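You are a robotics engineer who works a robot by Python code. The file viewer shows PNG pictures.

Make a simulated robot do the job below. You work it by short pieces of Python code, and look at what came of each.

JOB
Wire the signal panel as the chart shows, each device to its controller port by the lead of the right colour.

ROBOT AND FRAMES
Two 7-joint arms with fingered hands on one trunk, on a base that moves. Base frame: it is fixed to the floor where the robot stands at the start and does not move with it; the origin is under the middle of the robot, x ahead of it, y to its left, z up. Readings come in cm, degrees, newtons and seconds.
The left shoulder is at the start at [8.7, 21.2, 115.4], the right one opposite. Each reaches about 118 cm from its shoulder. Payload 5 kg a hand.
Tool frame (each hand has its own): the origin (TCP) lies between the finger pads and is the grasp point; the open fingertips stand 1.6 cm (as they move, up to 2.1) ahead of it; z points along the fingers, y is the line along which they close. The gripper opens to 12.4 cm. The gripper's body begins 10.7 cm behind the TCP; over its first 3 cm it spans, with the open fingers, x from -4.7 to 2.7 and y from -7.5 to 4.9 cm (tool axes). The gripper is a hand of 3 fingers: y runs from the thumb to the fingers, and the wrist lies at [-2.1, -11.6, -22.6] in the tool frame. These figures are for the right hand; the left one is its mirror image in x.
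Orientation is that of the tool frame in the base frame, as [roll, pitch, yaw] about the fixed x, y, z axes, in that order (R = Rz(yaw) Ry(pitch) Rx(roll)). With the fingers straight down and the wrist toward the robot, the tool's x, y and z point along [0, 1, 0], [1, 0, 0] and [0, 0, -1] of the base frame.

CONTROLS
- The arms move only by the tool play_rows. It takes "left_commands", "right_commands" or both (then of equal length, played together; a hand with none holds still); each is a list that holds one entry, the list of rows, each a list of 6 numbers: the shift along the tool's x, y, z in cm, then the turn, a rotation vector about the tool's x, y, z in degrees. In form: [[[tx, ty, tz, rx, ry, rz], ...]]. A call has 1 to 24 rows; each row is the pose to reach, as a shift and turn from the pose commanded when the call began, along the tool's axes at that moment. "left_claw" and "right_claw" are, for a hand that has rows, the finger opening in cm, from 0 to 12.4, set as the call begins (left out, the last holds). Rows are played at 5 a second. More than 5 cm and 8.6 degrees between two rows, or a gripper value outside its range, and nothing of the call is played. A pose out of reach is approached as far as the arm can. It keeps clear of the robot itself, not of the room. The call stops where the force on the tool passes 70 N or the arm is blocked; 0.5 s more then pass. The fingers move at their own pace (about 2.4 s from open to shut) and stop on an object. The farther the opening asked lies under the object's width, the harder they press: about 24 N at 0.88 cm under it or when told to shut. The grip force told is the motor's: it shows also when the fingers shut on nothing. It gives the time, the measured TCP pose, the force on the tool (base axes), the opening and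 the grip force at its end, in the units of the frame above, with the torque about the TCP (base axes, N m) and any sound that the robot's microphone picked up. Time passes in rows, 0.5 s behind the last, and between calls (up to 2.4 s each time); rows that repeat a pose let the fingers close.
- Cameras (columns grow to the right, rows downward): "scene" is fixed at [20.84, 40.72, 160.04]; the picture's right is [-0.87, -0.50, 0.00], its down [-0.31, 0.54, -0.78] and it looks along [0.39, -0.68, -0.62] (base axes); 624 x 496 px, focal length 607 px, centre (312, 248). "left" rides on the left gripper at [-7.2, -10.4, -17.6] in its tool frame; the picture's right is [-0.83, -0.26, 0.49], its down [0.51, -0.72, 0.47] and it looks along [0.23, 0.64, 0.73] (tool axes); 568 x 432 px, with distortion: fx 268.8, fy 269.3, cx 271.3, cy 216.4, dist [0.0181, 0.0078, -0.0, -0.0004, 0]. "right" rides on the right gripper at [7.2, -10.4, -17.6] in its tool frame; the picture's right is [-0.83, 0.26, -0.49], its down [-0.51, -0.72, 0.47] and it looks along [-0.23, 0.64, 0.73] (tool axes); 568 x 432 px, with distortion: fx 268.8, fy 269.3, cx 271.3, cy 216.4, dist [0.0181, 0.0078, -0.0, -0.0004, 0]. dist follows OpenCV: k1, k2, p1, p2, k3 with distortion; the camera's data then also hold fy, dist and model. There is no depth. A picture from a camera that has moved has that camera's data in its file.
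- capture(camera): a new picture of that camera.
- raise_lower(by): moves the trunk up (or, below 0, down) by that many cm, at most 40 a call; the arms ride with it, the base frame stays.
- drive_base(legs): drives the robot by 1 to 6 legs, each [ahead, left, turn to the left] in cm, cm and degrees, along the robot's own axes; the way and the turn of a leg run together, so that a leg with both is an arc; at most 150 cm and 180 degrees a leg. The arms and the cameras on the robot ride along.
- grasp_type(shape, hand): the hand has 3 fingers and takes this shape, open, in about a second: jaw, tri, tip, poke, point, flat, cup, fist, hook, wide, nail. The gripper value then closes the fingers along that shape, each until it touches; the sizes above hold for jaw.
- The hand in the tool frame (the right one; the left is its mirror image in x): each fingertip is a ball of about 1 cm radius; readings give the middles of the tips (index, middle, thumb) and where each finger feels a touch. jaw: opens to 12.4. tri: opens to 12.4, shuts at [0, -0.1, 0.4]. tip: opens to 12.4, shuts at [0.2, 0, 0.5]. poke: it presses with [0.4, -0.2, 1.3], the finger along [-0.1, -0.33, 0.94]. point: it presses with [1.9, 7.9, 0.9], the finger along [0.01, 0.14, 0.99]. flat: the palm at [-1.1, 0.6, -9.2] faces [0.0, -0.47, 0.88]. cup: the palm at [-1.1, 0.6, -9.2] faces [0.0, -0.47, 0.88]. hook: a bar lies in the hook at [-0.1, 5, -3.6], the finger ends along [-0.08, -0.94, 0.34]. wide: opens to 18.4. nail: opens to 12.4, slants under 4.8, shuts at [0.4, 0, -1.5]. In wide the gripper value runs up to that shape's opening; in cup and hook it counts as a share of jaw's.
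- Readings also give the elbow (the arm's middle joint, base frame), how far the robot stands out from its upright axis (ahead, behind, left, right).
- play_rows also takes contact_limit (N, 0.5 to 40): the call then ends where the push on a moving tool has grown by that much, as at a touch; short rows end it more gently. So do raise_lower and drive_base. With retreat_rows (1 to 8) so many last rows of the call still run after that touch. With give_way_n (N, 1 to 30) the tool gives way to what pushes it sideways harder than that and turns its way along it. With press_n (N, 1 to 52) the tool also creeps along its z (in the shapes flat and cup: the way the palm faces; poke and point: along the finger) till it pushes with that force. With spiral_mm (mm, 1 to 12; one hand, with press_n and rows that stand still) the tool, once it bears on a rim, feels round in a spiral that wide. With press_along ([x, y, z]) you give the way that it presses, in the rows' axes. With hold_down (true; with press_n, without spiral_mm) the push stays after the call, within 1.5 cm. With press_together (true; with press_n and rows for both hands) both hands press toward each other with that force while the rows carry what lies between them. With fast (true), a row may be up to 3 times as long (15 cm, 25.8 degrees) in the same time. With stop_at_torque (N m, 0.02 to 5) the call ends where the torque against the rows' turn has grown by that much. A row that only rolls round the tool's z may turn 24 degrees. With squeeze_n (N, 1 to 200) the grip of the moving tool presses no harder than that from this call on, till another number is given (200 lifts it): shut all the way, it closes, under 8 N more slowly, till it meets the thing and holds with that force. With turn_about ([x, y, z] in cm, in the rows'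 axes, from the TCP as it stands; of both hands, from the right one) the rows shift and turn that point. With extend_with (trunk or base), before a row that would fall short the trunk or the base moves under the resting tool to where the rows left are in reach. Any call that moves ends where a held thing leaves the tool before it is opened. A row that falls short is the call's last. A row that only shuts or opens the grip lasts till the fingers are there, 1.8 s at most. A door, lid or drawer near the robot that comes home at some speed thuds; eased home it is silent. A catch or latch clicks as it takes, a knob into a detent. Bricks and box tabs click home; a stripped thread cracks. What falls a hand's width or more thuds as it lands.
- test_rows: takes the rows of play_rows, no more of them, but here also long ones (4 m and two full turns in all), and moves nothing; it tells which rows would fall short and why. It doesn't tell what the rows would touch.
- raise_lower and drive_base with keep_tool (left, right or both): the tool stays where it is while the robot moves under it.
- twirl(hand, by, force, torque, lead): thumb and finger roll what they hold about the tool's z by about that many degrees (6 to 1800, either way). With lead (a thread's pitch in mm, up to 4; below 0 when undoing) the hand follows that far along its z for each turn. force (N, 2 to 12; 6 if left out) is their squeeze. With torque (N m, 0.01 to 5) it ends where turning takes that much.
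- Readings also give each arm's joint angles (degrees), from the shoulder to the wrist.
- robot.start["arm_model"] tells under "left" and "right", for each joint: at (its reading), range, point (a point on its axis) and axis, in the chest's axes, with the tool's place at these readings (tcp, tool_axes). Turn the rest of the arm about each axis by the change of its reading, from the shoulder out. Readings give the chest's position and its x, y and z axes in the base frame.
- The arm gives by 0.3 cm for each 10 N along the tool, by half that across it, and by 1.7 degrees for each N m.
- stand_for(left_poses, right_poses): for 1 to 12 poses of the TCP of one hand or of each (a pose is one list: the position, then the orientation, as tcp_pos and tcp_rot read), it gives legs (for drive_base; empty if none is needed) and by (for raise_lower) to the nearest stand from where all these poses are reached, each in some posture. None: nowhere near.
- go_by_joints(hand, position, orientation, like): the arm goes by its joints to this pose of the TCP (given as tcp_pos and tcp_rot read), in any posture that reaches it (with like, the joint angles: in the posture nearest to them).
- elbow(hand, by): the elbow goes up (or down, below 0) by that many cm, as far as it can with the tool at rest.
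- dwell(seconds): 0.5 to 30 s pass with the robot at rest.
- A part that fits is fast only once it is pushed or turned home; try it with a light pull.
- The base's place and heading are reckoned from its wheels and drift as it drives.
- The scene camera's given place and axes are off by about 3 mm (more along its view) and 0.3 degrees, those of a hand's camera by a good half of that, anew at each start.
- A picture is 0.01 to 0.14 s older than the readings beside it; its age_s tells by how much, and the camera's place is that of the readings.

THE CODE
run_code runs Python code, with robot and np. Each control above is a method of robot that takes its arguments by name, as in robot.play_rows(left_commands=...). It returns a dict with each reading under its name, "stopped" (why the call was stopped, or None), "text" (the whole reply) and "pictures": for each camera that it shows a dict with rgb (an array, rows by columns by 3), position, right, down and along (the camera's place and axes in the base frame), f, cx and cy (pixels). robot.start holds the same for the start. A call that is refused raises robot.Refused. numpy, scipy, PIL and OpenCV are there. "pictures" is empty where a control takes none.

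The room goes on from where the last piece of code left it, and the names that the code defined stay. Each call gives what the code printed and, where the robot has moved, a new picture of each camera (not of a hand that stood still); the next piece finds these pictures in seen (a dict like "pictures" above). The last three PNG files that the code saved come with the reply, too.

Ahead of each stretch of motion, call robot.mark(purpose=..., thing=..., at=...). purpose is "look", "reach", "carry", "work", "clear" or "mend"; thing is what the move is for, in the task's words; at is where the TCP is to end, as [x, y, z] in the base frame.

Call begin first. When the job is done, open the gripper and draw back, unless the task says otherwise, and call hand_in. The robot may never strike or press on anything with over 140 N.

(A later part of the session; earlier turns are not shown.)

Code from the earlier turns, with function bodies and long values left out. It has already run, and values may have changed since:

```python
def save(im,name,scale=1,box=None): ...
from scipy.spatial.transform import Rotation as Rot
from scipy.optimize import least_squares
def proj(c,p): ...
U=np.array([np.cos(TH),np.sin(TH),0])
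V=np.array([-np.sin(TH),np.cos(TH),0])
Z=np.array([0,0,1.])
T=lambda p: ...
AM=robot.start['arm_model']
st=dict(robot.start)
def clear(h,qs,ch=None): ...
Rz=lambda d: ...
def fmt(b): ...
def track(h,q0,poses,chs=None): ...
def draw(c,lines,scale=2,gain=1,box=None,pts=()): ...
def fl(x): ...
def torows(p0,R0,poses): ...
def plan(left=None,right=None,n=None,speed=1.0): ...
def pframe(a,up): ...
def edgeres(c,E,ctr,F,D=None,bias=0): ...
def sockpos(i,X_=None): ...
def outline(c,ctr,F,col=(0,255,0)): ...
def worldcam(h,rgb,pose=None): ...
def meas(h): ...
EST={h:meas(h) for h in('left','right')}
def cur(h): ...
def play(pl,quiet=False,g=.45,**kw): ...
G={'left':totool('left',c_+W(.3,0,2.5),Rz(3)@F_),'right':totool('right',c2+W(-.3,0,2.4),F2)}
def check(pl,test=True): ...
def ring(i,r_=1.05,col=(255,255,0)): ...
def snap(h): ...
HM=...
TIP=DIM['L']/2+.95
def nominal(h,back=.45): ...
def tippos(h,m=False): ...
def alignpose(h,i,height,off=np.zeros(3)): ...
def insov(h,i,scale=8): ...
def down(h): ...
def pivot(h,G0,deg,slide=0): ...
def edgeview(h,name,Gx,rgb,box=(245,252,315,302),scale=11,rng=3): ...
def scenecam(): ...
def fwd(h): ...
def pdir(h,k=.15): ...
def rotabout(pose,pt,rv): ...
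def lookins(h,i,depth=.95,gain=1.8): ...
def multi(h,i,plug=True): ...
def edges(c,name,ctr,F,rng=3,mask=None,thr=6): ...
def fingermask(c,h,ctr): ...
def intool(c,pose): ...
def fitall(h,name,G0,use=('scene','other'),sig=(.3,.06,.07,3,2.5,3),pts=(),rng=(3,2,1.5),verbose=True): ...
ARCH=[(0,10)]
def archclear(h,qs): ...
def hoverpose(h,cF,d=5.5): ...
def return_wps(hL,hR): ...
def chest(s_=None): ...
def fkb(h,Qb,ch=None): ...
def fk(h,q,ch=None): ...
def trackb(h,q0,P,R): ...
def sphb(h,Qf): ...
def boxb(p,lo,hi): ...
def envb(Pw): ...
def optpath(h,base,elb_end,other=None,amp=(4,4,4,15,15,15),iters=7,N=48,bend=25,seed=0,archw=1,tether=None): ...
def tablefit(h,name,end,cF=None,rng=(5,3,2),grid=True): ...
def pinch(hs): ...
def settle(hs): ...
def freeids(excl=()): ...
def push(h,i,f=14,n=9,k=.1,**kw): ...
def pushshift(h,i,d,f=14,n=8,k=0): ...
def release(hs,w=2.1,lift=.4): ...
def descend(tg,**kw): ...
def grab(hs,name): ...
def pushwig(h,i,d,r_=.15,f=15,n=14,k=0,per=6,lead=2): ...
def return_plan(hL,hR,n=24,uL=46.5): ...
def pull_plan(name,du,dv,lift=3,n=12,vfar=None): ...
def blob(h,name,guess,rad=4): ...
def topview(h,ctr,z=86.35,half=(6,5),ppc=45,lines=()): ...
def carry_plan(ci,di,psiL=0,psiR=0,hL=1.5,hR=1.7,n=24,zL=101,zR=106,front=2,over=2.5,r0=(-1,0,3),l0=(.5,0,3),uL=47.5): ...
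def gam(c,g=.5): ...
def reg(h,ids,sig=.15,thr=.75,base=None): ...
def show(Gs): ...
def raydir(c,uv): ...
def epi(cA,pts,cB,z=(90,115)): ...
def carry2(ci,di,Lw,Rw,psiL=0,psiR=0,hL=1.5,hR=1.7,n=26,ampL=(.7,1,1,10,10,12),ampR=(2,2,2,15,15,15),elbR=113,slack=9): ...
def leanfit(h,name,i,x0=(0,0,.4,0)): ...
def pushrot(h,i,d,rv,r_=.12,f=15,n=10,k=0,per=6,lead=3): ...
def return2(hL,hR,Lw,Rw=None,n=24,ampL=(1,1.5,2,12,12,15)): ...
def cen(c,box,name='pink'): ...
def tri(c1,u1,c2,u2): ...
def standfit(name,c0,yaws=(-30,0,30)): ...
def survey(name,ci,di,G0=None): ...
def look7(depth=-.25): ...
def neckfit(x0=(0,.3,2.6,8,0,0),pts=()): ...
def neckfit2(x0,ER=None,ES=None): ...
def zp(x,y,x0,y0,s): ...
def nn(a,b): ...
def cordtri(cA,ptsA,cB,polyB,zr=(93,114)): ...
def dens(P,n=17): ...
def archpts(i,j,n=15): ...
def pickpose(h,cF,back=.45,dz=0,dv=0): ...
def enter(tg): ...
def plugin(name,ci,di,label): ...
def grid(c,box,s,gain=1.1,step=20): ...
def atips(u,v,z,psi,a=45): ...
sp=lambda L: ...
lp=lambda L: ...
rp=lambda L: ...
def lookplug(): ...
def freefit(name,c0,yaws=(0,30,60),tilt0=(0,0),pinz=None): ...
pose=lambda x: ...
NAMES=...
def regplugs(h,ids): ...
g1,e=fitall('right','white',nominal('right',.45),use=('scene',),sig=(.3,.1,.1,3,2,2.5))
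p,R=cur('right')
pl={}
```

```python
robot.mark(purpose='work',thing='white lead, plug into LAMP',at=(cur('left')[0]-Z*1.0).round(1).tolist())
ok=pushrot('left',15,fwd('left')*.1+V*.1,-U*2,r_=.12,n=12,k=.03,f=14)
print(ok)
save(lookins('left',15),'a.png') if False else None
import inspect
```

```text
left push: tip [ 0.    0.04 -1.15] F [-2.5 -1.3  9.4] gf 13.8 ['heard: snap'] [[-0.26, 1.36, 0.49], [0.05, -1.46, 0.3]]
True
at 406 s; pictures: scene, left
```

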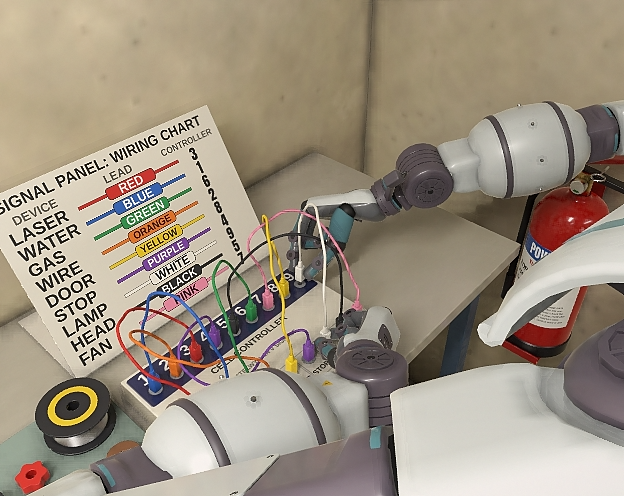

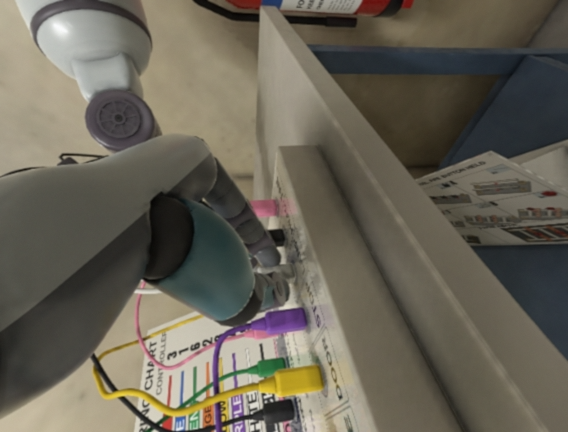

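```python
print(TIP)
A=lookins('left',15,depth=1.5)
save(A,'a.png')
c=scenecam();uv=proj(c,sockpos(15)+Z*2);save(c['rgb'],'b.png',8,(uv[0]-50,uv[1]-40,uv[0]+50,uv[1]+40))
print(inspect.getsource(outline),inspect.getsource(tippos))
```

```text
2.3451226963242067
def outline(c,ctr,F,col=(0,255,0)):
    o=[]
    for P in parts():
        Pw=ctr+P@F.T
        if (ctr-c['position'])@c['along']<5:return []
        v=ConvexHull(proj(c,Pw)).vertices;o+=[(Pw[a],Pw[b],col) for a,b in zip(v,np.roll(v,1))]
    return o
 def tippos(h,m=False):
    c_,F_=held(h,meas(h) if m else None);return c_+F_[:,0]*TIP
at 406 s; pictures: a.png, b.png
```

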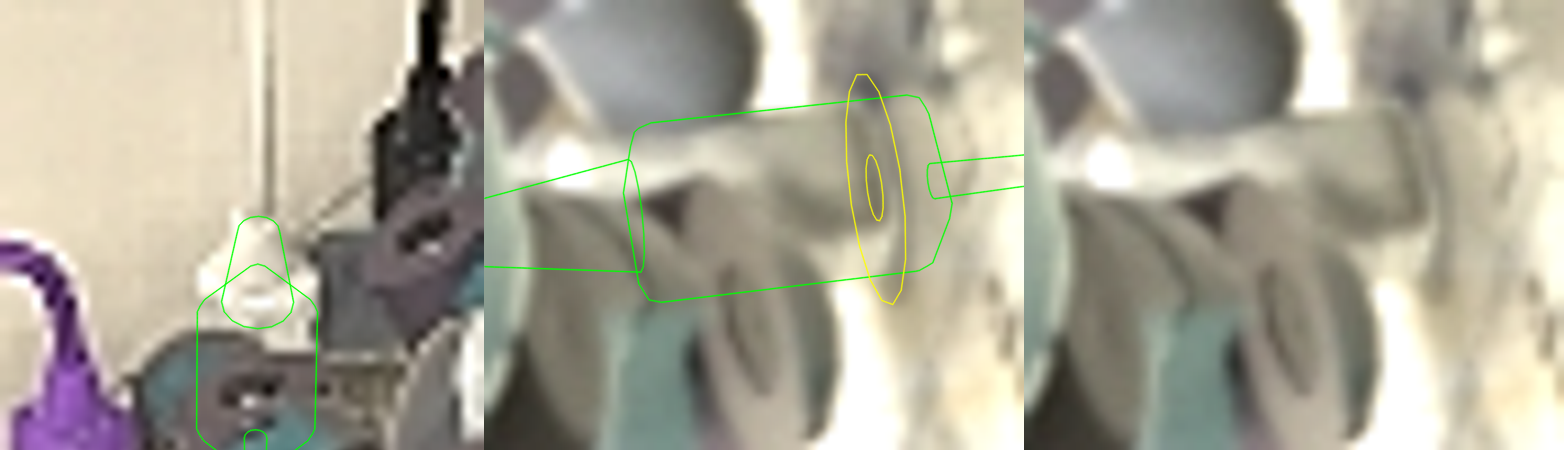

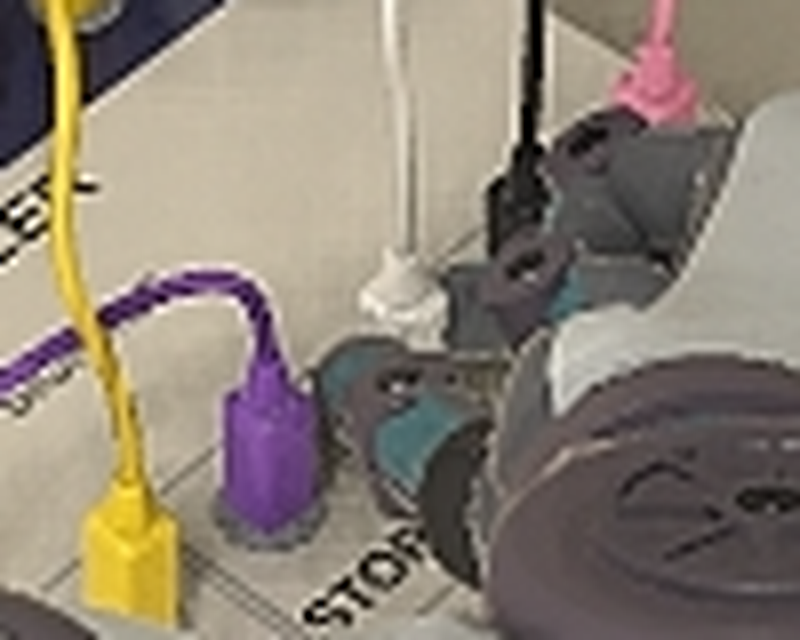

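```python
A=lookins('left',15)
save(A,'a.png')
cl=worldcam('left',snap('left')['rgb']);upF=pframe(-Z,-U)
o=[]
for i in (13,14,16,17):o+=outline(cl,sockpos(i)+Z*1.4,upF)
save(draw(cl,o+ring(15),5,1.6,(220,180,340,410)),'b.png')
```

```text
at 406 s; pictures: a.png, b.png
```

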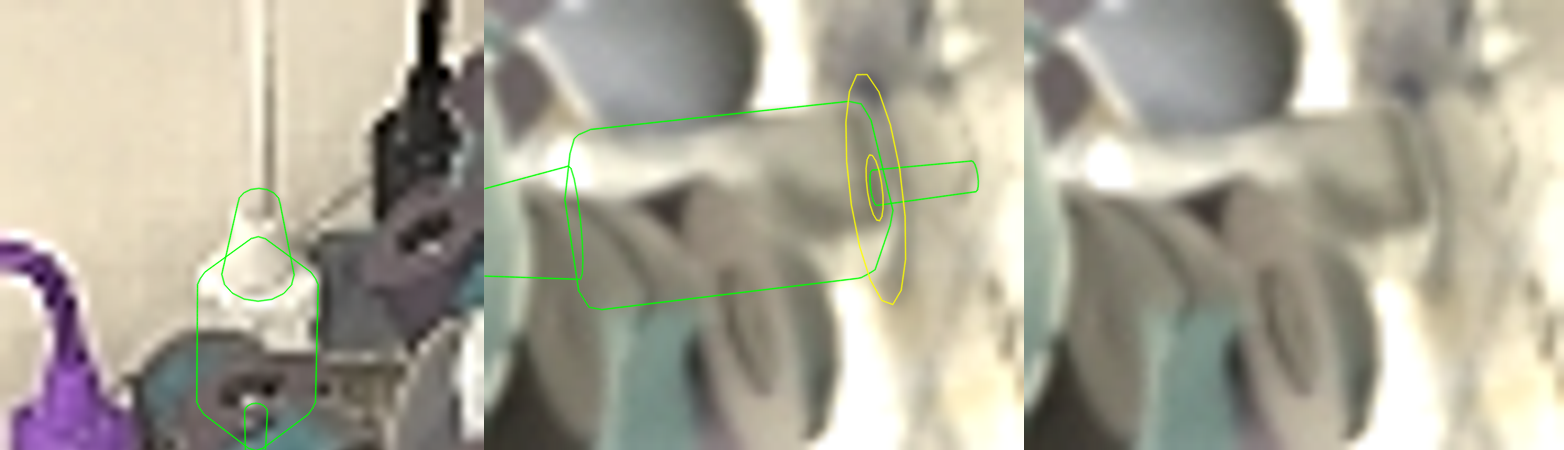

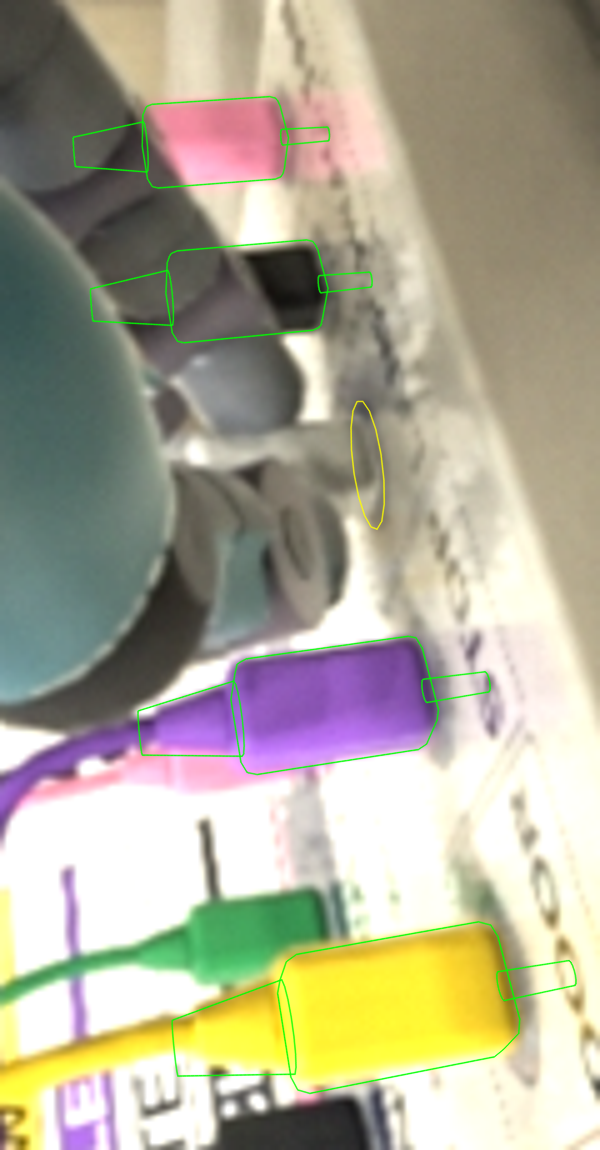

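```python
robot.mark(purpose='work',thing='white lead, plug into port 9',at=(cur('right')[0]-Z*1.0).round(1).tolist())
ok=pushwig('right',8,fwd('right')*.05,r_=.13,n=11,k=.04,lead=3,f=14)
print(ok)
save(lookins('right',8),'a.png')
```

```text
right push: tip [ 0.24 -0.09 -0.9 ] F [-2.  -1.6 11.7] gf 14.0 ['heard: snap'] [[0.3, 1.37, 0.47], [-0.03, -1.63, 0.36]]
True
at 408 s; pictures: scene, right, a.png
```

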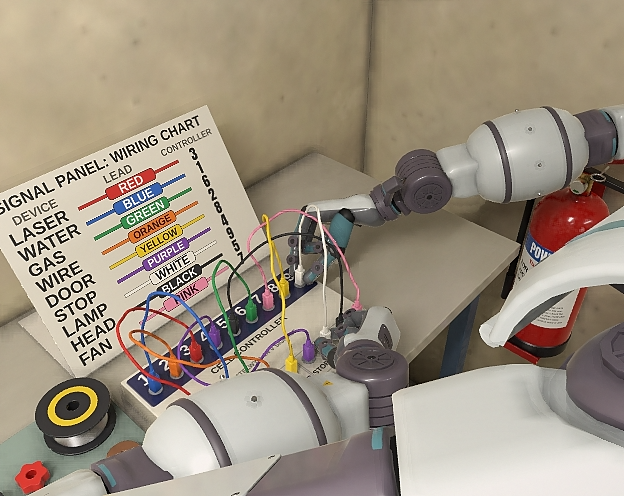

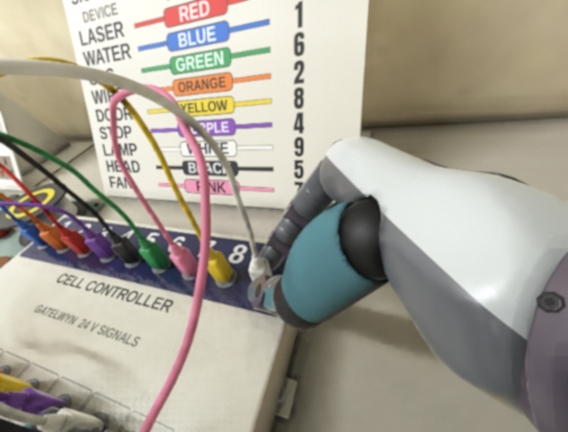

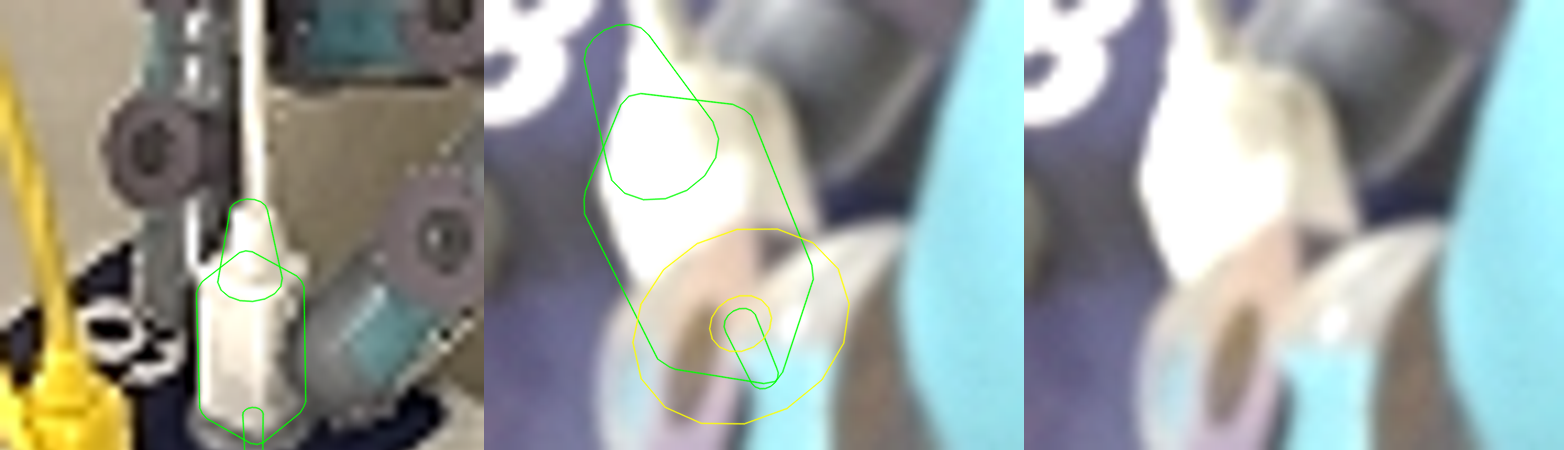

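```python
upF=pframe(-Z,-U)
cr=worldcam('right',snap('right')['rgb']);o=[]
for i in range(3,9):o+=outline(cr,sockpos(i)+Z*1.4,upF)
A=draw(cr,o,7,1.2,(120,220,300,315));B=draw(cr,[],7,1.2,(120,220,300,315))
save(np.vstack([A,B]),'a.png')
c=scenecam();o=[]
for i in range(4,9):o+=outline(c,sockpos(i)+Z*1.4,upF)
A=draw(c,o,9,1.1,(225,250,325,335));B=draw(c,[],9,1.1,(225,250,325,335))
save(np.hstack([A,B]),'b.png')
```

```text
at 408 s; pictures: a.png, b.png
```

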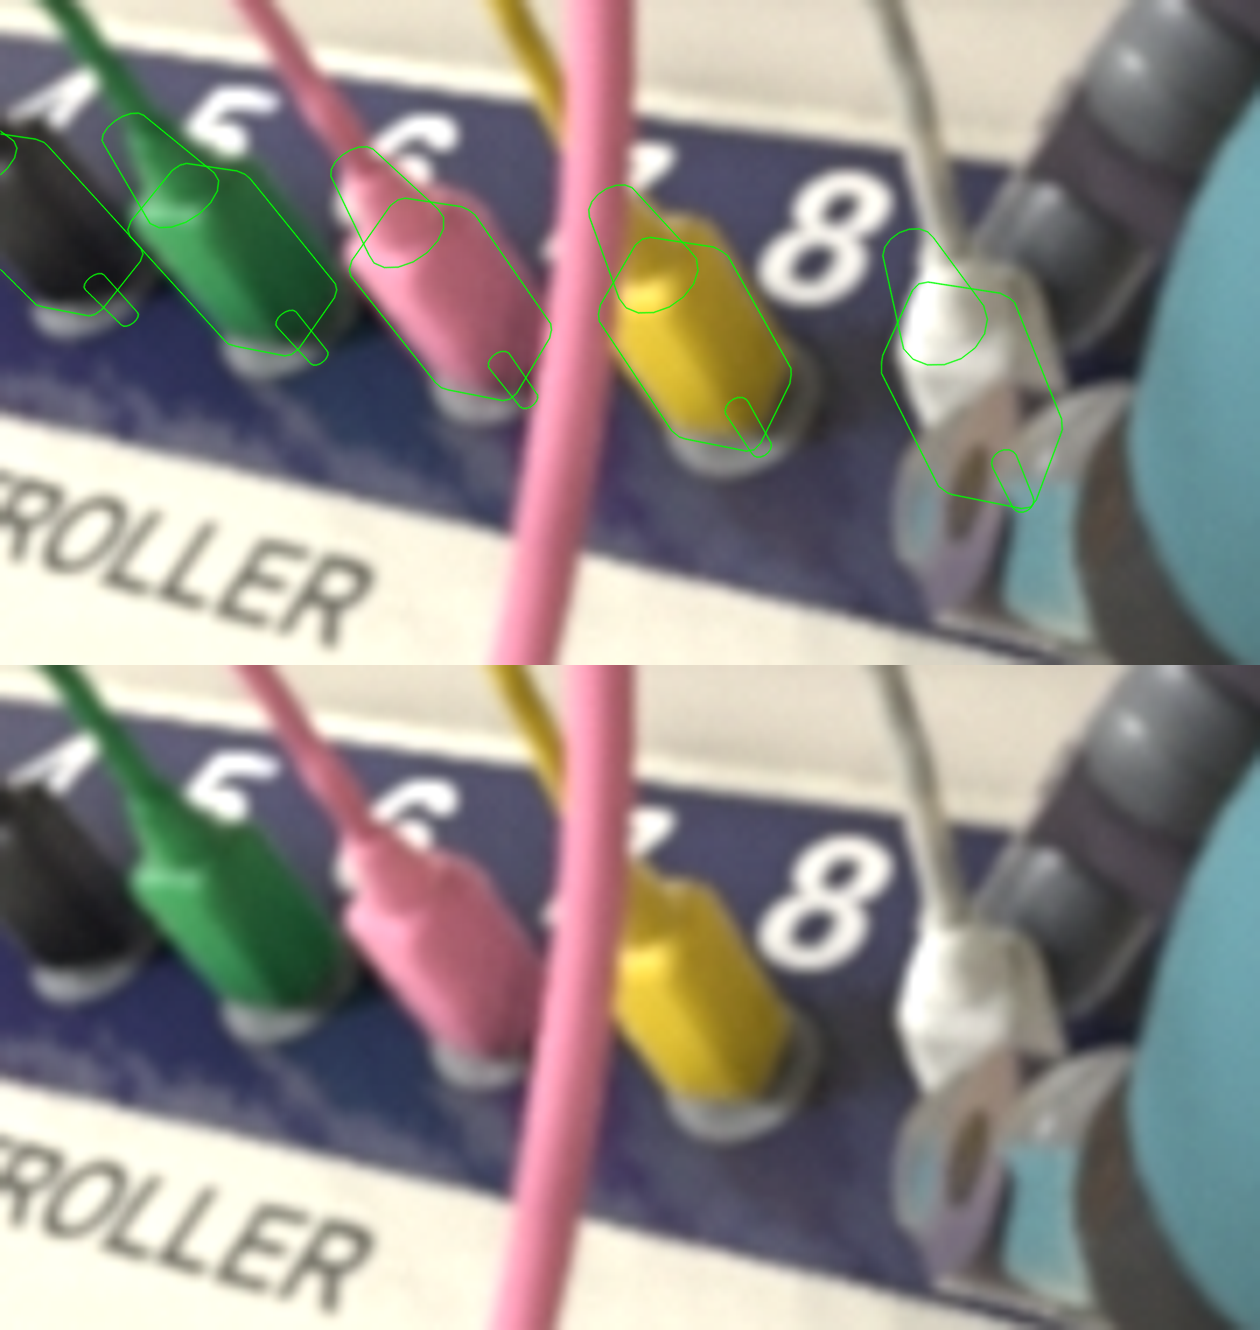

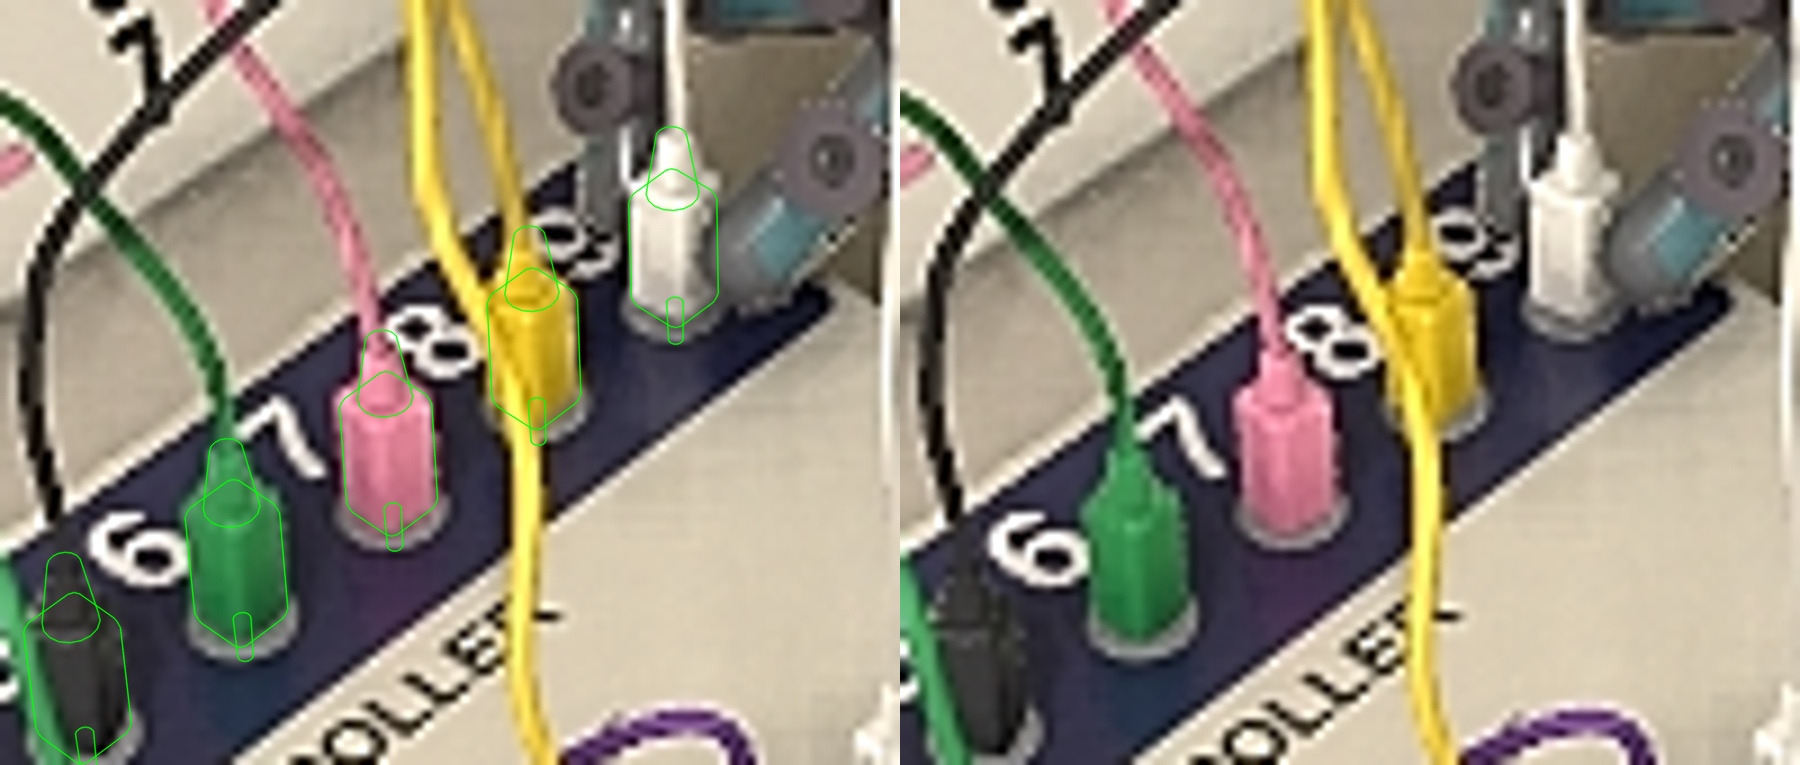

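```python
print(ARCH)
for h in ('left','right'):
    p,R=cur(h);print(h,T(p),[T(R[:,k]).round(2) for k in range(3)],np.round(st[h+'_joint angles']),T(st[h+'_elbow']))
print([ (k,np.round(robot.start[k],1)) for k in robot.start if 'tcp' in k or 'joint' in k])
print([T(robot.start[h+'_tcp_pos']) for h in('left','right')])
print([AM[h]['range'] for h in('left','right')])
```

```text
[(0, 10), (1, 12), (2, 9), (3, 14), (4, 16), (5, 11), (6, 17), (7, 13)]
left [52.28 -4.47 92.12] [array([0.58, 0.07, 0.81]), array([-0.01, -1.  ,  0.09]), array([ 0.82, -0.06, -0.58])] [  71.   51. -107.  135.  -23.  -55.   26.] [ 41.68  50.68 118.06]
right [ 65.83 -13.34  91.84] [array([-0.05,  0.71,  0.7 ]), array([1.  , 0.06, 0.02]), array([-0.03,  0.7 , -0.71])] [ 70.  51. -85. 105.  62. -20.  61.] [ 23.52 -59.82 118.27]
[('left_tcp_pos', array([ 83.2,  -3.6, 118.3])), ('left_tcp_rot', array([-180.,    0.,   90.])), ('left_joint angles', array([ 111.5,    7.4,  -38.9,   87.5,   33. , -115.2,   42.9])), ('right_tcp_pos', array([ 39.8, -61.5, 116.4])), ('right_tcp_rot', array([180. ,   0.1,  90. ])), ('right_joint angles', array([  11.3,   68.5,   77.3,  119.9,   88.6, -110.2,    9.5]))]
[array([ 82.1 ,  14.05, 118.32]), array([ 51.9 , -51.68, 116.43])]
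[[[-66.0, 170.0], [-23.0, 147.0], [-147.0, 147.0], [2.0, 144.0], [-164.0, 164.0], [-115.0, 115.0], [-172.0, 172.0]], [[-66.0, 170.0], [-23.0, 147.0], [-147.0, 147.0], [2.0, 144.0], [-164.0, 164.0], [-115.0, 115.0], [-172.0, 172.0]]]
at 408 s; pictures: none, as the robot has not moved
```

```python
ARCH.append((8,15))
def Rax(ax,a): return Rot.from_rotvec(np.radians(a)*ax/np.linalg.norm(ax)).as_matrix()
pL,RL=cur('left');pR,RR=cur('right')
def retreat():
    pL,RL=cur('left');pR,RR=cur('right')
    L=[(pL-U*3+Z*1.3,Rz(-3)@RL),(pL-U*6+Z*4+V*3,Rz(-14)@RL),(pL-U*8+Z*9+V*12,Rz(-32)@RL),(pL-U*8+Z*15+V*28,Rz(-40)@RL),(pL-U*7+Z*18+V*38,Rz(-40)@RL)]
    R_=[(pR-RR[:,2]*5,RR),(pR-V*10+Z*9-U*1,RR),(pR-V*18+Z*16-U*7,Rz(-10)@RR)]
    return L,R_
L,R_=retreat()
pl=plan(left=L,right=R_);Q=check(pl)
for q,ps in zip(Q['left'],pl['left']):print(T(ps[0]).round(1),q.round(0),fmt(clear('left',[q])))
```

```text
left 13 (np.float64(4.2), np.float64(7.4)) err 1.82 margin [47, 31, 0, 0, 82, 55, 97] q [107, 116, -109, 127, -32, 60, 28] {'table': (5.2, 'hand', 0), 'panel': (1.5, 'hand', 0)}
right 13 (np.float64(2.3), np.float64(1.9)) err 0.0 margin [87, 70, 59, 24, 74, 91, 112] q [83, 77, -85, 120, 82, -24, 54] {'side': (-2.0, 'up', 12), 'table': (5.0, 'hand', 0), 'panel': (1.3, 'hand', 0)}
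arms (14.3, 'hand', 'hand', 0)
   ['left hand would fall short: row 4, 5, 6 (row 4: joint 4 at its end (1 is at the shoulder); short by 2.1 cm and 4.0 degrees; another posture of the arm reaches the last pose; with extend_with the robot looks for a place from which the rows are in reach)']
[50.7 -4.5 92.7] [  71.   52. -107.  138.  -24.  -56.   25.] {'table': (5.2, 'hand', 0), 'panel': (1.5, 'hand', 0)}
[48.2 -4.1 94.2] [  72.   54. -109.  141.  -24.  -52.   23.] {'table': (6.7, 'hand', 0), 'panel': (3.0, 'hand', 0)}
[46.3 -1.6 96. ] [  76.   62. -112.  144.  -24.  -40.   20.] {'table': (8.5, 'hand', 0), 'panel': (4.8, 'hand', 0)}
[45.2  1.6 98.1] [  81.   71. -114.  144.  -23.  -26.   17.] {'table': (9.7, 'hand', 0), 'panel': (6.0, 'hand', 0)}
[ 44.4   5.2 100. ] [  91.   79. -120.  144.  -16.  -11.   10.] {'table': (11.7, 'hand', 0), 'panel': (8.0, 'hand', 0)}
[ 44.3   9.  101.8] [ 123.   85. -147.  144.  -82.    2.   75.] {'panel': (11.7, 'hand', 0)}
[ 44.3  12.9 103.4] [ 100.   95. -121.  143.  -45.   16.   38.] {}
[ 44.3  16.8 104.8] [ 102.  101. -119.  141.  -41.   27.   34.] {}
[ 44.3  20.8 106.2] [ 104.  106. -117.  138.  -38.   37.   31.] {}
[ 44.3  24.7 107.5] [ 105.  110. -114.  135.  -36.   46.   30.] {}
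[ 44.6  28.7 108.8] [ 106.  113. -112.  132.  -34.   53.   29.] {}
[ 45.1  31.9 109.7] [ 107.  115. -110.  129.  -33.   58.   28.] {}
[ 45.3  33.5 110.1] [ 107.  116. -109.  127.  -32.   60.   28.] {}
at 408 s; pictures: scene
```

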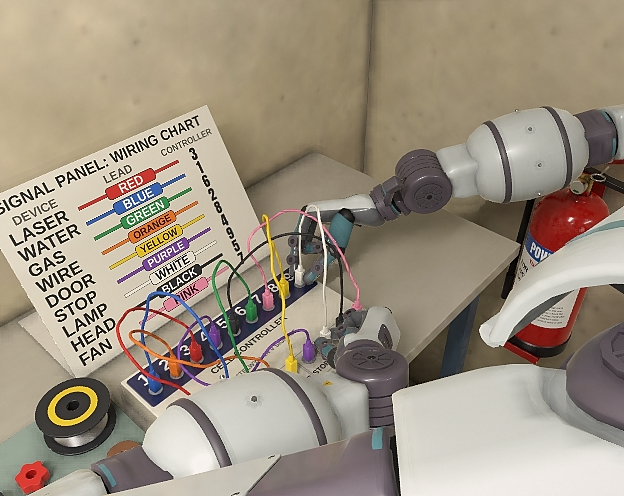

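```python
lo,hi=np.array(AM['left']['range']).T
res=[]
for y1,y2,y3 in [(-3,-8,-15),(0,0,0),(-6,-15,-25),(3,8,15),(-8,-25,-45),(0,-5,-10)]:
  for p1,p2,p3 in [(0,0,0),(4,12,20),(8,22,35),(-3,-6,-10)]:
    f=lambda y,p:Rz(y)@Rax(V,p)@RL
    L=[(pL-U*3+Z*1.3,f(y1*.5,p1*.5)),(pL-U*5.5+Z*4+V*2,f(y1,p1)),(pL-U*7+Z*9+V*12,f(y2,p2)),(pL-U*7+Z*15+V*30,f(y3,p3)),(pL-U*6+Z*18+V*46,f(y3,p3))]
    pl=plan(left=L)
    qs,er=track('left',st['left_joint angles'],pl['left']);qs=np.array(qs)
    res.append((er.max().round(2),qs[:,3].max().round(0),np.abs(np.diff(qs,axis=0)).max().round(0),(y1,y2,y3),(p1,p2,p3),qs[-1].round(0).tolist()))
for r in sorted(res,key=lambda r:(r[0]>.2,r[2])):print(r)
```

```text
(np.float64(15.21), np.float64(144.0), np.float64(10.0), (0, 0, 0), (0, 0, 0), [91.0, 129.0, -104.0, 136.0, -24.0, 25.0, 30.0])
(np.float64(20.21), np.float64(144.0), np.float64(11.0), (3, 8, 15), (0, 0, 0), [88.0, 130.0, -104.0, 144.0, -32.0, 5.0, 42.0])
(np.float64(12.25), np.float64(144.0), np.float64(11.0), (0, -5, -10), (0, 0, 0), [86.0, 126.0, -99.0, 131.0, -16.0, 35.0, 19.0])
(np.float64(10.75), np.float64(144.0), np.float64(12.0), (-3, -8, -15), (0, 0, 0), [80.0, 124.0, -95.0, 129.0, -11.0, 40.0, 12.0])
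(np.float64(17.84), np.float64(144.0), np.float64(16.0), (3, 8, 15), (4, 12, 20), [33.0, 133.0, -66.0, 140.0, 57.0, 19.0, -19.0])
(np.float64(7.5), np.float64(144.0), np.float64(17.0), (-6, -15, -25), (0, 0, 0), [55.0, 121.0, -80.0, 124.0, 3.0, 49.0, -5.0])
(np.float64(13.12), np.float64(144.0), np.float64(17.0), (3, 8, 15), (8, 22, 35), [94.0, 120.0, -91.0, 134.0, 115.0, -42.0, -69.0])
(np.float64(9.86), np.float64(144.0), np.float64(21.0), (0, 0, 0), (8, 22, 35), [106.0, 117.0, -98.0, 129.0, 121.0, -56.0, -84.0])
(np.float64(18.17), np.float64(144.0), np.float64(24.0), (3, 8, 15), (-3, -6, -10), [81.0, 129.0, -108.0, 144.0, -106.0, -15.0, 105.0])
(np.float64(8.22), np.float64(144.0), np.float64(26.0), (0, -5, -10), (8, 22, 35), [114.0, 115.0, -103.0, 126.0, 124.0, -66.0, -91.0])
(np.float64(7.09), np.float64(144.0), np.float64(27.0), (-3, -8, -15), (8, 22, 35), [120.0, 115.0, -107.0, 124.0, 124.0, -71.0, -94.0])
(np.float64(13.57), np.float64(144.0), np.float64(31.0), (0, 0, 0), (4, 12, 20), [87.0, 123.0, -92.0, 133.0, 134.0, -36.0, -109.0])
(np.float64(11.06), np.float64(144.0), np.float64(31.0), (0, -5, -10), (4, 12, 20), [95.0, 121.0, -95.0, 129.0, 135.0, -48.0, -115.0])
(np.float64(13.88), np.float64(144.0), np.float64(32.0), (0, 0, 0), (-3, -6, -10), [57.0, 126.0, -93.0, 136.0, -134.0, -33.0, 132.0])
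(np.float64(9.67), np.float64(144.0), np.float64(33.0), (-3, -8, -15), (4, 12, 20), [101.0, 120.0, -99.0, 127.0, 134.0, -54.0, -117.0])
(np.float64(5.1), np.float64(144.0), np.float64(33.0), (-6, -15, -25), (8, 22, 35), [138.0, 114.0, -119.0, 121.0, 122.0, -83.0, -98.0])
(np.float64(6.87), np.float64(144.0), np.float64(39.0), (-6, -15, -25), (4, 12, 20), [121.0, 119.0, -110.0, 124.0, 130.0, -70.0, -117.0])
(np.float64(11.16), np.float64(144.0), np.float64(46.0), (0, -5, -10), (-3, -6, -10), [49.0, 124.0, -86.0, 131.0, -145.0, -42.0, 140.0])
(np.float64(3.42), np.float64(144.0), np.float64(48.0), (-8, -25, -45), (-3, -6, -10), [79.0, 113.0, -95.0, 113.0, -11.0, 71.0, -4.0])
(np.float64(9.77), np.float64(144.0), np.float64(49.0), (-3, -8, -15), (-3, -6, -10), [57.0, 123.0, -89.0, 128.0, -158.0, -44.0, 151.0])
(np.float64(2.79), np.float64(144.0), np.float64(52.0), (-8, -25, -45), (8, 22, 35), [145.0, 109.0, -128.0, 117.0, 126.0, -95.0, -111.0])
(np.float64(3.99), np.float64(144.0), np.float64(54.0), (-8, -25, -45), (0, 0, 0), [89.0, 113.0, -96.0, 115.0, -23.0, 71.0, 13.0])
(np.float64(6.74), np.float64(144.0), np.float64(63.0), (-6, -15, -25), (-3, -6, -10), [51.0, 120.0, -83.0, 123.0, -164.0, -53.0, 154.0])
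(np.float64(3.92), np.float64(144.0), np.float64(67.0), (-8, -25, -45), (4, 12, 20), [136.0, 114.0, -121.0, 117.0, 131.0, -88.0, -126.0])
at 408 s; pictures: none, as the robot has not moved
```

```python
print(st['text'] if 'text' in st else st)
print('-----')
print(robot.start['text'])
print(T(np.array([1.,0,0])),T(np.array([0,1.,0])))
```

```text
time_s: 0.0
left_tcp_pos: [83.21, -3.62, 118.32]
left_tcp_rot: [-180.0, 0.0, 90.0]
left_wrist_force: [0.3, -0.6, -0.1]
left_torque: [0.0, 0.0, -0.02]
left_gripper_width: 12.36
left_finger_force: 0.2
left_shape: jaw
left_fingertips: [[-0.87, 7.07, 0.39], [1.63, 7.15, 0.53], [0.01, -7.27, 0.18]]
left_joint angles: [111.5, 7.4, -38.9, 87.5, 33.0, -115.2, 42.9]
left_elbow: [56.08, 25.04, 108.84]
right_tcp_pos: [39.81, -61.48, 116.43]
right_tcp_rot: [180.0, 0.1, 90.0]
right_wrist_force: [0.0, 0.1, 0.3]
right_torque: [-0.03, -0.01, -0.01]
right_gripper_width: 12.36
right_finger_force: 0.1
right_shape: jaw
right_fingertips: [[0.85, 7.08, 0.4], [-1.64, 7.19, 0.44], [-0.05, -7.18, 0.12]]
right_joint angles: [11.3, 68.5, 77.3, 119.9, 88.6, -110.2, 9.5]
right_elbow: [4.18, -67.14, 101.63]
trunk travel left (down, up): [-34.7, 21.6]
robot x, y, heading: [-0.16, -0.17, -0.2]
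stands out: [92.7, 28.5, 33.7, 75.3]
chest position: [6.83, 0.05, 116.4]
chest axes: [[0.8415, 0.0, -0.5403], [0.0, 1.0, 0.0], [0.5403, 0.0, 0.8415]]
-----
time_s: 0.0
left_tcp_pos: [83.21, -3.62, 118.32]
left_tcp_rot: [-180.0, 0.0, 90.0]
left_wrist_force: [0.3, -0.6, -0.1]
left_torque: [0.0, 0.0, -0.02]
left_gripper_width: 12.36
left_finger_force: 0.2
left_shape: jaw
left_fingertips: [[-0.87, 7.07, 0.39], [1.63, 7.15, 0.53], [0.01, -7.27, 0.18]]
left_joint angles: [111.5, 7.4, -38.9, 87.5, 33.0, -115.2, 42.9]
left_elbow: [56.08, 25.04, 108.84]
right_tcp_pos: [39.81, -61.48, 116.43]
right_tcp_rot: [180.0, 0.1, 90.0]
right_wrist_force: [0.0, 0.1, 0.3]
right_torque: [-0.03, -0.01, -0.01]
right_gripper_width: 12.36
right_finger_force: 0.1
right_shape: jaw
right_fingertips: [[0.85, 7.08, 0.4], [-1.64, 7.19, 0.44], [-0.05, -7.18, 0.12]]
right_joint angles: [11.3, 68.5, 77.3, 119.9, 88.6, -110.2, 9.5]
right_elbow: [4.18, -67.14, 101.63]
trunk travel left (down, up): [-34.7, 21.6]
robot x, y, heading: [-0.16, -0.17, -0.2]
stands out: [92.7, 28.5, 33.7, 75.3]
chest position: [6.83, 0.05, 116.4]
chest axes: [[0.8415, 0.0, -0.5403], [0.0, 1.0, 0.0], [0.5403, 0.0, 0.8415]]
[0.98 0.21 0.  ] [-0.21  0.98  0.  ]
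at 408 s; pictures: none, as the robot has not moved
```

```python
res=[]
for y1,y2,y3,y4 in [(-6,-18,-35,-45),(-8,-25,-45,-55),(-5,-15,-30,-40),(-10,-30,-50,-65)]:
  for p1,p2,p3 in [(0,0,0),(-3,-8,-12),(-5,-14,-20),(4,10,14)]:
    f=lambda y,p:Rz(y)@Rax(V,p)@RL
    L=[(pL-U*3+Z*1.0,f(y1*.5,p1*.5)),(pL-U*5.5+Z*2.5+V*2,f(y1,p1)),(pL-U*7+Z*4.5+V*10,f(y2,p2)),(pL-U*7+Z*7+V*22,f(y3,p3)),(pL-U*7+Z*12+V*38,f(y4,p3))]
    pl=plan(left=L)
    qs,er=track('left',st['left_joint angles'],pl['left']);qs=np.array(qs)
    t=robot.test_rows(left_commands=[torows(*cur('left'),pl['left'])])['text'].split('\n')[0][:90]
    res.append((float(er.max().round(2)),float(qs[:,3].max().round(0)),float(np.abs(np.diff(qs,axis=0)).max().round(0)),(y1,y2,y3,y4),(p1,p2,p3),qs[-1].round(0).tolist(),t))
for r in sorted(res,key=lambda r:(r[0]>.2,r[2])):print(r)
for dv,dz,du,y in [(10,10,0,0),(10,12,-3,0),(12,12,-3,10),(12,14,0,15),(12,14,-3,-10)]:
    R_=[(pR-RR[:,2]*5,RR),(pR-V*dv+Z*dz+U*du,Rz(y)@RR)]
    print(dv,dz,du,y);check(plan(right=R_))
```

```text
(0.01, 143.0, 16.0, (-10, -30, -50, -65), (0, 0, 0), [95.0, 101.0, -106.0, 115.0, -30.0, 76.0, 8.0], 'every row is in reach')
(0.01, 144.0, 18.0, (-8, -25, -45, -55), (0, 0, 0), [86.0, 104.0, -101.0, 118.0, -26.0, 67.0, 8.0], 'every row is in reach')
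(0.01, 143.0, 67.0, (-10, -30, -50, -65), (-3, -8, -12), [-7.0, 114.0, -33.0, 111.0, 5.0, 74.0, -38.0], 'every row is in reach')
(0.07, 144.0, 71.0, (-8, -25, -45, -55), (4, 10, 14), [124.0, 106.0, -125.0, 120.0, -45.0, 75.0, 37.0], 'every row is in reach')
(1.36, 144.0, 32.0, (-6, -18, -35, -45), (0, 0, 0), [88.0, 109.0, -104.0, 122.0, -25.0, 58.0, 11.0], 'left hand would fall short: row 4 (row 4: joint 4 at its end (1 is at the shoulder); short')
(1.82, 144.0, 33.0, (-5, -15, -30, -40), (-5, -14, -20), [39.0, 108.0, -78.0, 120.0, -164.0, -59.0, 138.0], 'every row is in reach')
(2.24, 144.0, 35.0, (-5, -15, -30, -40), (0, 0, 0), [111.0, 114.0, -120.0, 124.0, -34.0, 58.0, 22.0], 'left hand would fall short: row 3, 4, 5 (row 3: joint 4 at its end (1 is at the shoulder);')
(3.18, 143.0, 40.0, (-6, -18, -35, -45), (-5, -14, -20), [26.0, 108.0, -66.0, 118.0, -164.0, -63.0, 137.0], 'every row is in reach')
(28.33, 144.0, 47.0, (-10, -30, -50, -65), (4, 10, 14), [134.0, 103.0, -134.0, 117.0, -45.0, 83.0, 33.0], 'every row is in reach')
(1.81, 144.0, 49.0, (-5, -15, -30, -40), (-3, -8, -12), [26.0, 111.0, -66.0, 122.0, -164.0, -55.0, 142.0], 'every row is in reach')
(8.48, 143.0, 50.0, (-8, -25, -45, -55), (-5, -14, -20), [-1.0, 111.0, -43.0, 113.0, -164.0, -72.0, 132.0], 'every row is in reach')
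(4.0, 144.0, 58.0, (-6, -18, -35, -45), (-3, -8, -12), [15.0, 113.0, -56.0, 120.0, -164.0, -60.0, 140.0], 'every row is in reach')
(14.25, 142.0, 58.0, (-10, -30, -50, -65), (-5, -14, -20), [-14.0, 113.0, -31.0, 109.0, -164.0, -79.0, 132.0], 'every row is in reach')
(2.6, 144.0, 59.0, (-5, -15, -30, -40), (4, 10, 14), [95.0, 108.0, -103.0, 126.0, 141.0, -57.0, -143.0], 'left hand would fall short: row 3, 4, 5, 6 (row 3: joint 4 at its end (1 is at the shoulde')
(10.81, 143.0, 80.0, (-8, -25, -45, -55), (-3, -8, -12), [-5.0, 117.0, -40.0, 115.0, -164.0, -68.0, 136.0], 'every row is in reach')
(11.97, 144.0, 83.0, (-6, -18, -35, -45), (4, 10, 14), [122.0, 110.0, -123.0, 124.0, 133.0, -68.0, -137.0], 'left hand would fall short: row 3, 4 (row 3: joint 4 at its end (1 is at the shoulder); sh')
10 10 0 0
right 5 (np.float64(4.2), np.float64(0.0)) err 0.0 margin [88, 75, 59, 36, 72, 92, 113] q [82, 62, -87, 108, 92, -23, 38] {'side': (1.6, 'fore', 4), 'table': (5.5, 'hand', 0), 'panel': (1.8, 'hand', 0)}
arms (13.3, 'hand', 'hand', 0)
   ['every row is in reach']
10 12 -3 0
right 6 (np.float64(3.7), np.float64(0.0)) err 0.0 margin [88, 75, 59, 31, 76, 91, 113] q [82, 65, -87, 113, 88, -24, 42] {'side': (0.5, 'fore', 5), 'table': (5.4, 'hand', 0), 'panel': (1.7, 'hand', 0)}
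arms (13.3, 'hand', 'hand', 0)
   ['every row is in reach']
12 12 -3 10
right 6 (np.float64(4.0), np.float64(3.2)) err 0.0 margin [88, 75, 56, 37, 50, 84, 113] q [81, 64, -84, 106, 114, -31, 12] {'side': (0.8, 'up', 5), 'table': (5.5, 'hand', 0), 'panel': (1.8, 'hand', 0)}
arms (13.3, 'hand', 'hand', 0)
   ['every row is in reach']
12 14 0 15
right 6 (np.float64(4.2), np.float64(4.7)) err 0.0 margin [87, 75, 55, 37, 43, 76, 113] q [83, 60, -83, 100, 121, -39, 4] {'side': (2.1, 'up', 5), 'table': (5.5, 'hand', 0), 'panel': (1.8, 'hand', 0)}
arms (13.4, 'hand', 'hand', 0)
   ['every row is in reach']
12 14 -3 -10
right 6 (np.float64(4.3), np.float64(3.2)) err 0.0 margin [92, 75, 60, 26, 92, 88, 103] q [78, 68, -81, 118, 66, -27, 69] {'side': (-0.3, 'up', 5), 'table': (5.5, 'hand', 0), 'panel': (1.8, 'hand', 0)}
arms (13.4, 'hand', 'hand', 0)
   ['every row is in reach']
at 408 s; pictures: scene
```

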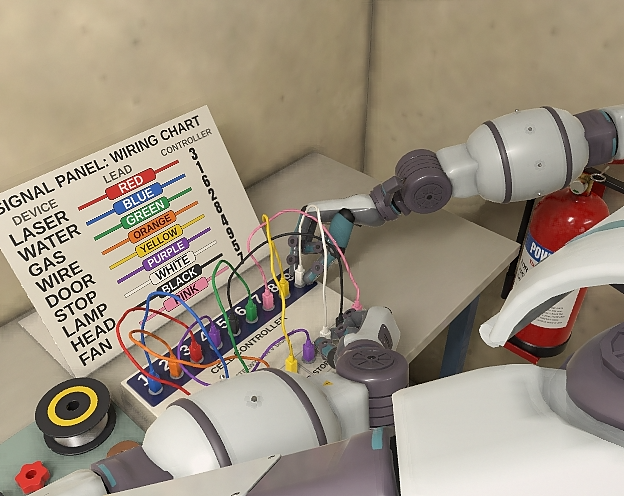

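```python
def retreat():
    pL,RL=cur('left');pR,RR=cur('right');pL=pL-Z*.5
    f=lambda y:Rz(y)@RL
    L=[(pL-U*3+Z*1.2,f(-4)),(pL-U*5.3+Z*2.5+V*2,f(-10)),(pL-U*7+Z*4.5+V*10,f(-29)),(pL-U*7.3+Z*7+V*22,f(-46)),(pL-U*7.5+Z*12+V*38,f(-55))]
    R_=[(pR-RR[:,2]*4.5,RR),(pR-V*11+Z*14,Rz(8)@Rax(U,-17)@RR)]
    return L,R_
L,R_=retreat();print(T(R_[-1][1][:,2]))
pl=plan(left=L,right=R_);Q=check(pl)
ok=min(clear('right',Q['right'])['side'][0],9)>3
print(ok)
if ok:
    robot.mark(purpose='clear',thing='white lead, both plugs seated',at=L[-1][0].round(1).tolist())
    release(['left','right'],w=1.85,lift=.7)
    L,R_=retreat();pl=plan(left=L,right=R_);Q=check(pl)
    if max(np.linalg.norm(st[h+'_wrist_force']) for h in('left','right'))<3.5:
        r=play(pl,g=.8)
```

```text
[-0.09  0.45 -0.89]
left 13 (np.float64(4.1), np.float64(7.2)) err 0.01 margin [87, 42, 33, 2, 134, 49, 147] q [83, 105, -99, 118, -25, 66, 7] {'table': (4.9, 'hand', 0), 'panel': (1.2, 'hand', 0)}
right 13 (np.float64(1.6), np.float64(2.2)) err 0.01 margin [80, 74, 59, 34, 80, 75, 112] q [90, 60, -87, 110, 84, -40, 37] {'side': (2.0, 'fore', 12), 'table': (4.8, 'hand', 0), 'panel': (1.1, 'hand', 0)}
arms (14.2, 'hand', 'hand', 0)
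   ['every row is in reach']
False
at 408 s; pictures: scene
```

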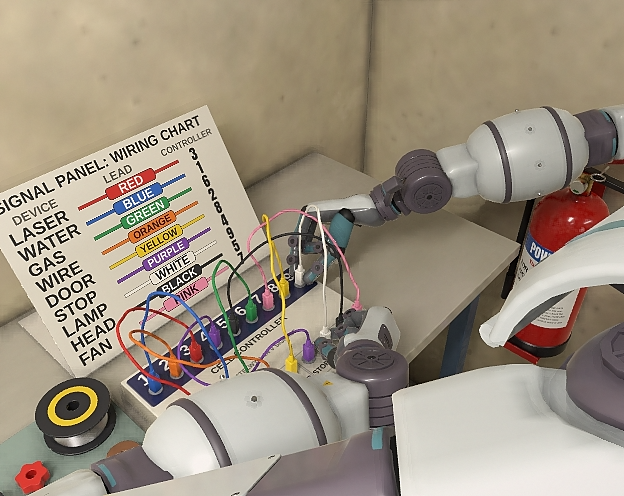

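```python
def retreat(dv=9,dz=16,du=3,y=8,p=-20):
    pL,RL=cur('left');pR,RR=cur('right');pL=pL-Z*.5
    f=lambda y:Rz(y)@RL
    L=[(pL-U*3+Z*1.2,f(-4)),(pL-U*5.3+Z*2.5+V*2,f(-10)),(pL-U*7+Z*4.5+V*10,f(-29)),(pL-U*7.3+Z*7+V*22,f(-46)),(pL-U*7.5+Z*12+V*38,f(-55))]
    R_=[(pR-RR[:,2]*4.5,RR),(pR-V*dv+Z*dz+U*du,Rz(y)@Rax(U,p)@RR)]
    return L,R_
for a in [(9,16,3,8,-20),(10,18,4,12,-20),(10,20,4,8,-24),(9,14,4,15,-15)]:
    L,R_=retreat(*a);pl=plan(right=R_);qs,er=track('right',st['right_joint angles'],pl['right']);print(a,T(R_[-1][0]),er.max().round(2),fmt(clear('right',qs)),qs[-1].round(0))
L,R_=retreat();pl=plan(left=L,right=R_);Q=check(pl)
ok=clear('right',Q['right'])['side'][0]>3
print(ok)
if ok:
    robot.mark(purpose='clear',thing='white lead, both plugs seated',at=L[-1][0].round(1).tolist())
    release(['left','right'],w=1.85,lift=.7)
    L,R_=retreat();pl=plan(left=L,right=R_);Q=check(pl)
    if max(np.linalg.norm(st[h+'_wrist_force']) for h in('left','right'))<3.5:
        r=play(pl,g=.8)
```

```text
(9, 16, 3, 8, -20) [ 68.83 -22.34 107.84] 0.0 {'side': (3.3, 'up', 3), 'table': (5.5, 'hand', 0), 'panel': (1.8, 'hand', 0), 'chart': (10.6, 'hand', 0), 'ext': (7.1, 'fore', 0)} [ 93.  55. -88. 107.  81. -43.  41.]
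(10, 18, 4, 12, -20) [ 69.83 -23.34 109.84] 0.0 {'side': (3.3, 'fore', 3), 'table': (5.4, 'hand', 0), 'panel': (1.7, 'hand', 0), 'chart': (10.6, 'hand', 0), 'ext': (7.1, 'fore', 0)} [ 95.  55. -87. 104.  89. -45.  31.]
(10, 20, 4, 8, -24) [ 69.83 -23.34 111.84] 0.0 {'side': (3.2, 'fore', 3), 'table': (5.5, 'hand', 0), 'panel': (1.8, 'hand', 0), 'chart': (10.6, 'hand', 0), 'ext': (7.1, 'fore', 0)} [ 97.  55. -86. 107.  81. -49.  40.]
(9, 14, 4, 15, -15) [ 69.83 -22.34 105.84] 0.0 {'side': (3.7, 'up', 3), 'table': (5.4, 'hand', 0), 'panel': (1.7, 'hand', 0), 'chart': (10.6, 'hand', 0), 'ext': (7.1, 'fore', 0)} [ 92.  54. -89. 101.  98. -40.  21.]
left 13 (np.float64(4.1), np.float64(7.2)) err 0.01 margin [87, 42, 33, 2, 134, 49, 147] q [83, 105, -99, 118, -25, 66, 7] {'table': (4.9, 'hand', 0), 'panel': (1.2, 'hand', 0)}
right 13 (np.float64(1.7), np.float64(2.6)) err 0.0 margin [77, 74, 59, 36, 83, 71, 112] q [93, 55, -87, 107, 81, -44, 41] {'side': (3.3, 'up', 8), 'table': (4.8, 'hand', 0), 'panel': (1.1, 'hand', 0)}
arms (14.2, 'hand', 'hand', 0)
   ['every row is in reach']
True
released [(1.9, array([-1.3, -1.4,  0.3]), array([ 0.01, -0.1 ,  0.55])), (1.87, array([ 1. , -0.4,  0.2]), array([-0.03, -0.11,  0.02]))] ['left_touch: [-, -, [0.3, -3.17, -0.08]]']
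left 13 (np.float64(4.1), np.float64(7.2)) err 0.0 margin [68, 41, 24, 1, 133, 46, 148] q [102, 106, -113, 119, -31, 69, 13] {'table': (5.5, 'hand', 0), 'panel': (1.8, 'hand', 0)}
right 13 (np.float64(1.7), np.float64(2.6)) err 0.0 margin [77, 75, 60, 35, 84, 71, 112] q [93, 55, -87, 108, 80, -44, 41] {'side': (3.3, 'up', 8), 'table': (4.8, 'hand', 0), 'panel': (1.1, 'hand', 0)}
arms (14.1, 'hand', 'hand', 0)
   ['every row is in reach']
stop: None t 413.7
  l tcp [ 44.72  33.63 103.91] d [-0.06  0.2  -0.26] [ 0.1 -0.3  0.6] F [-0.3 -0.5  0.2] w 1.7 gf 0.0 q [95, 105, -109, 118, -29, 67, 11] elb [  7.  69. 136.]
  r tcp [ 69.05 -22.35 107.75] d [ 0.25  0.1  -0.11] [0.3 0.1 0.2] F [-0.2  0.4  0.2] w 1.86 gf 0.0 q [91, 55, -86, 106, 81, -44, 40] elb [ 25. -63. 131.]
at 414 s; pictures: scene, right, left
```

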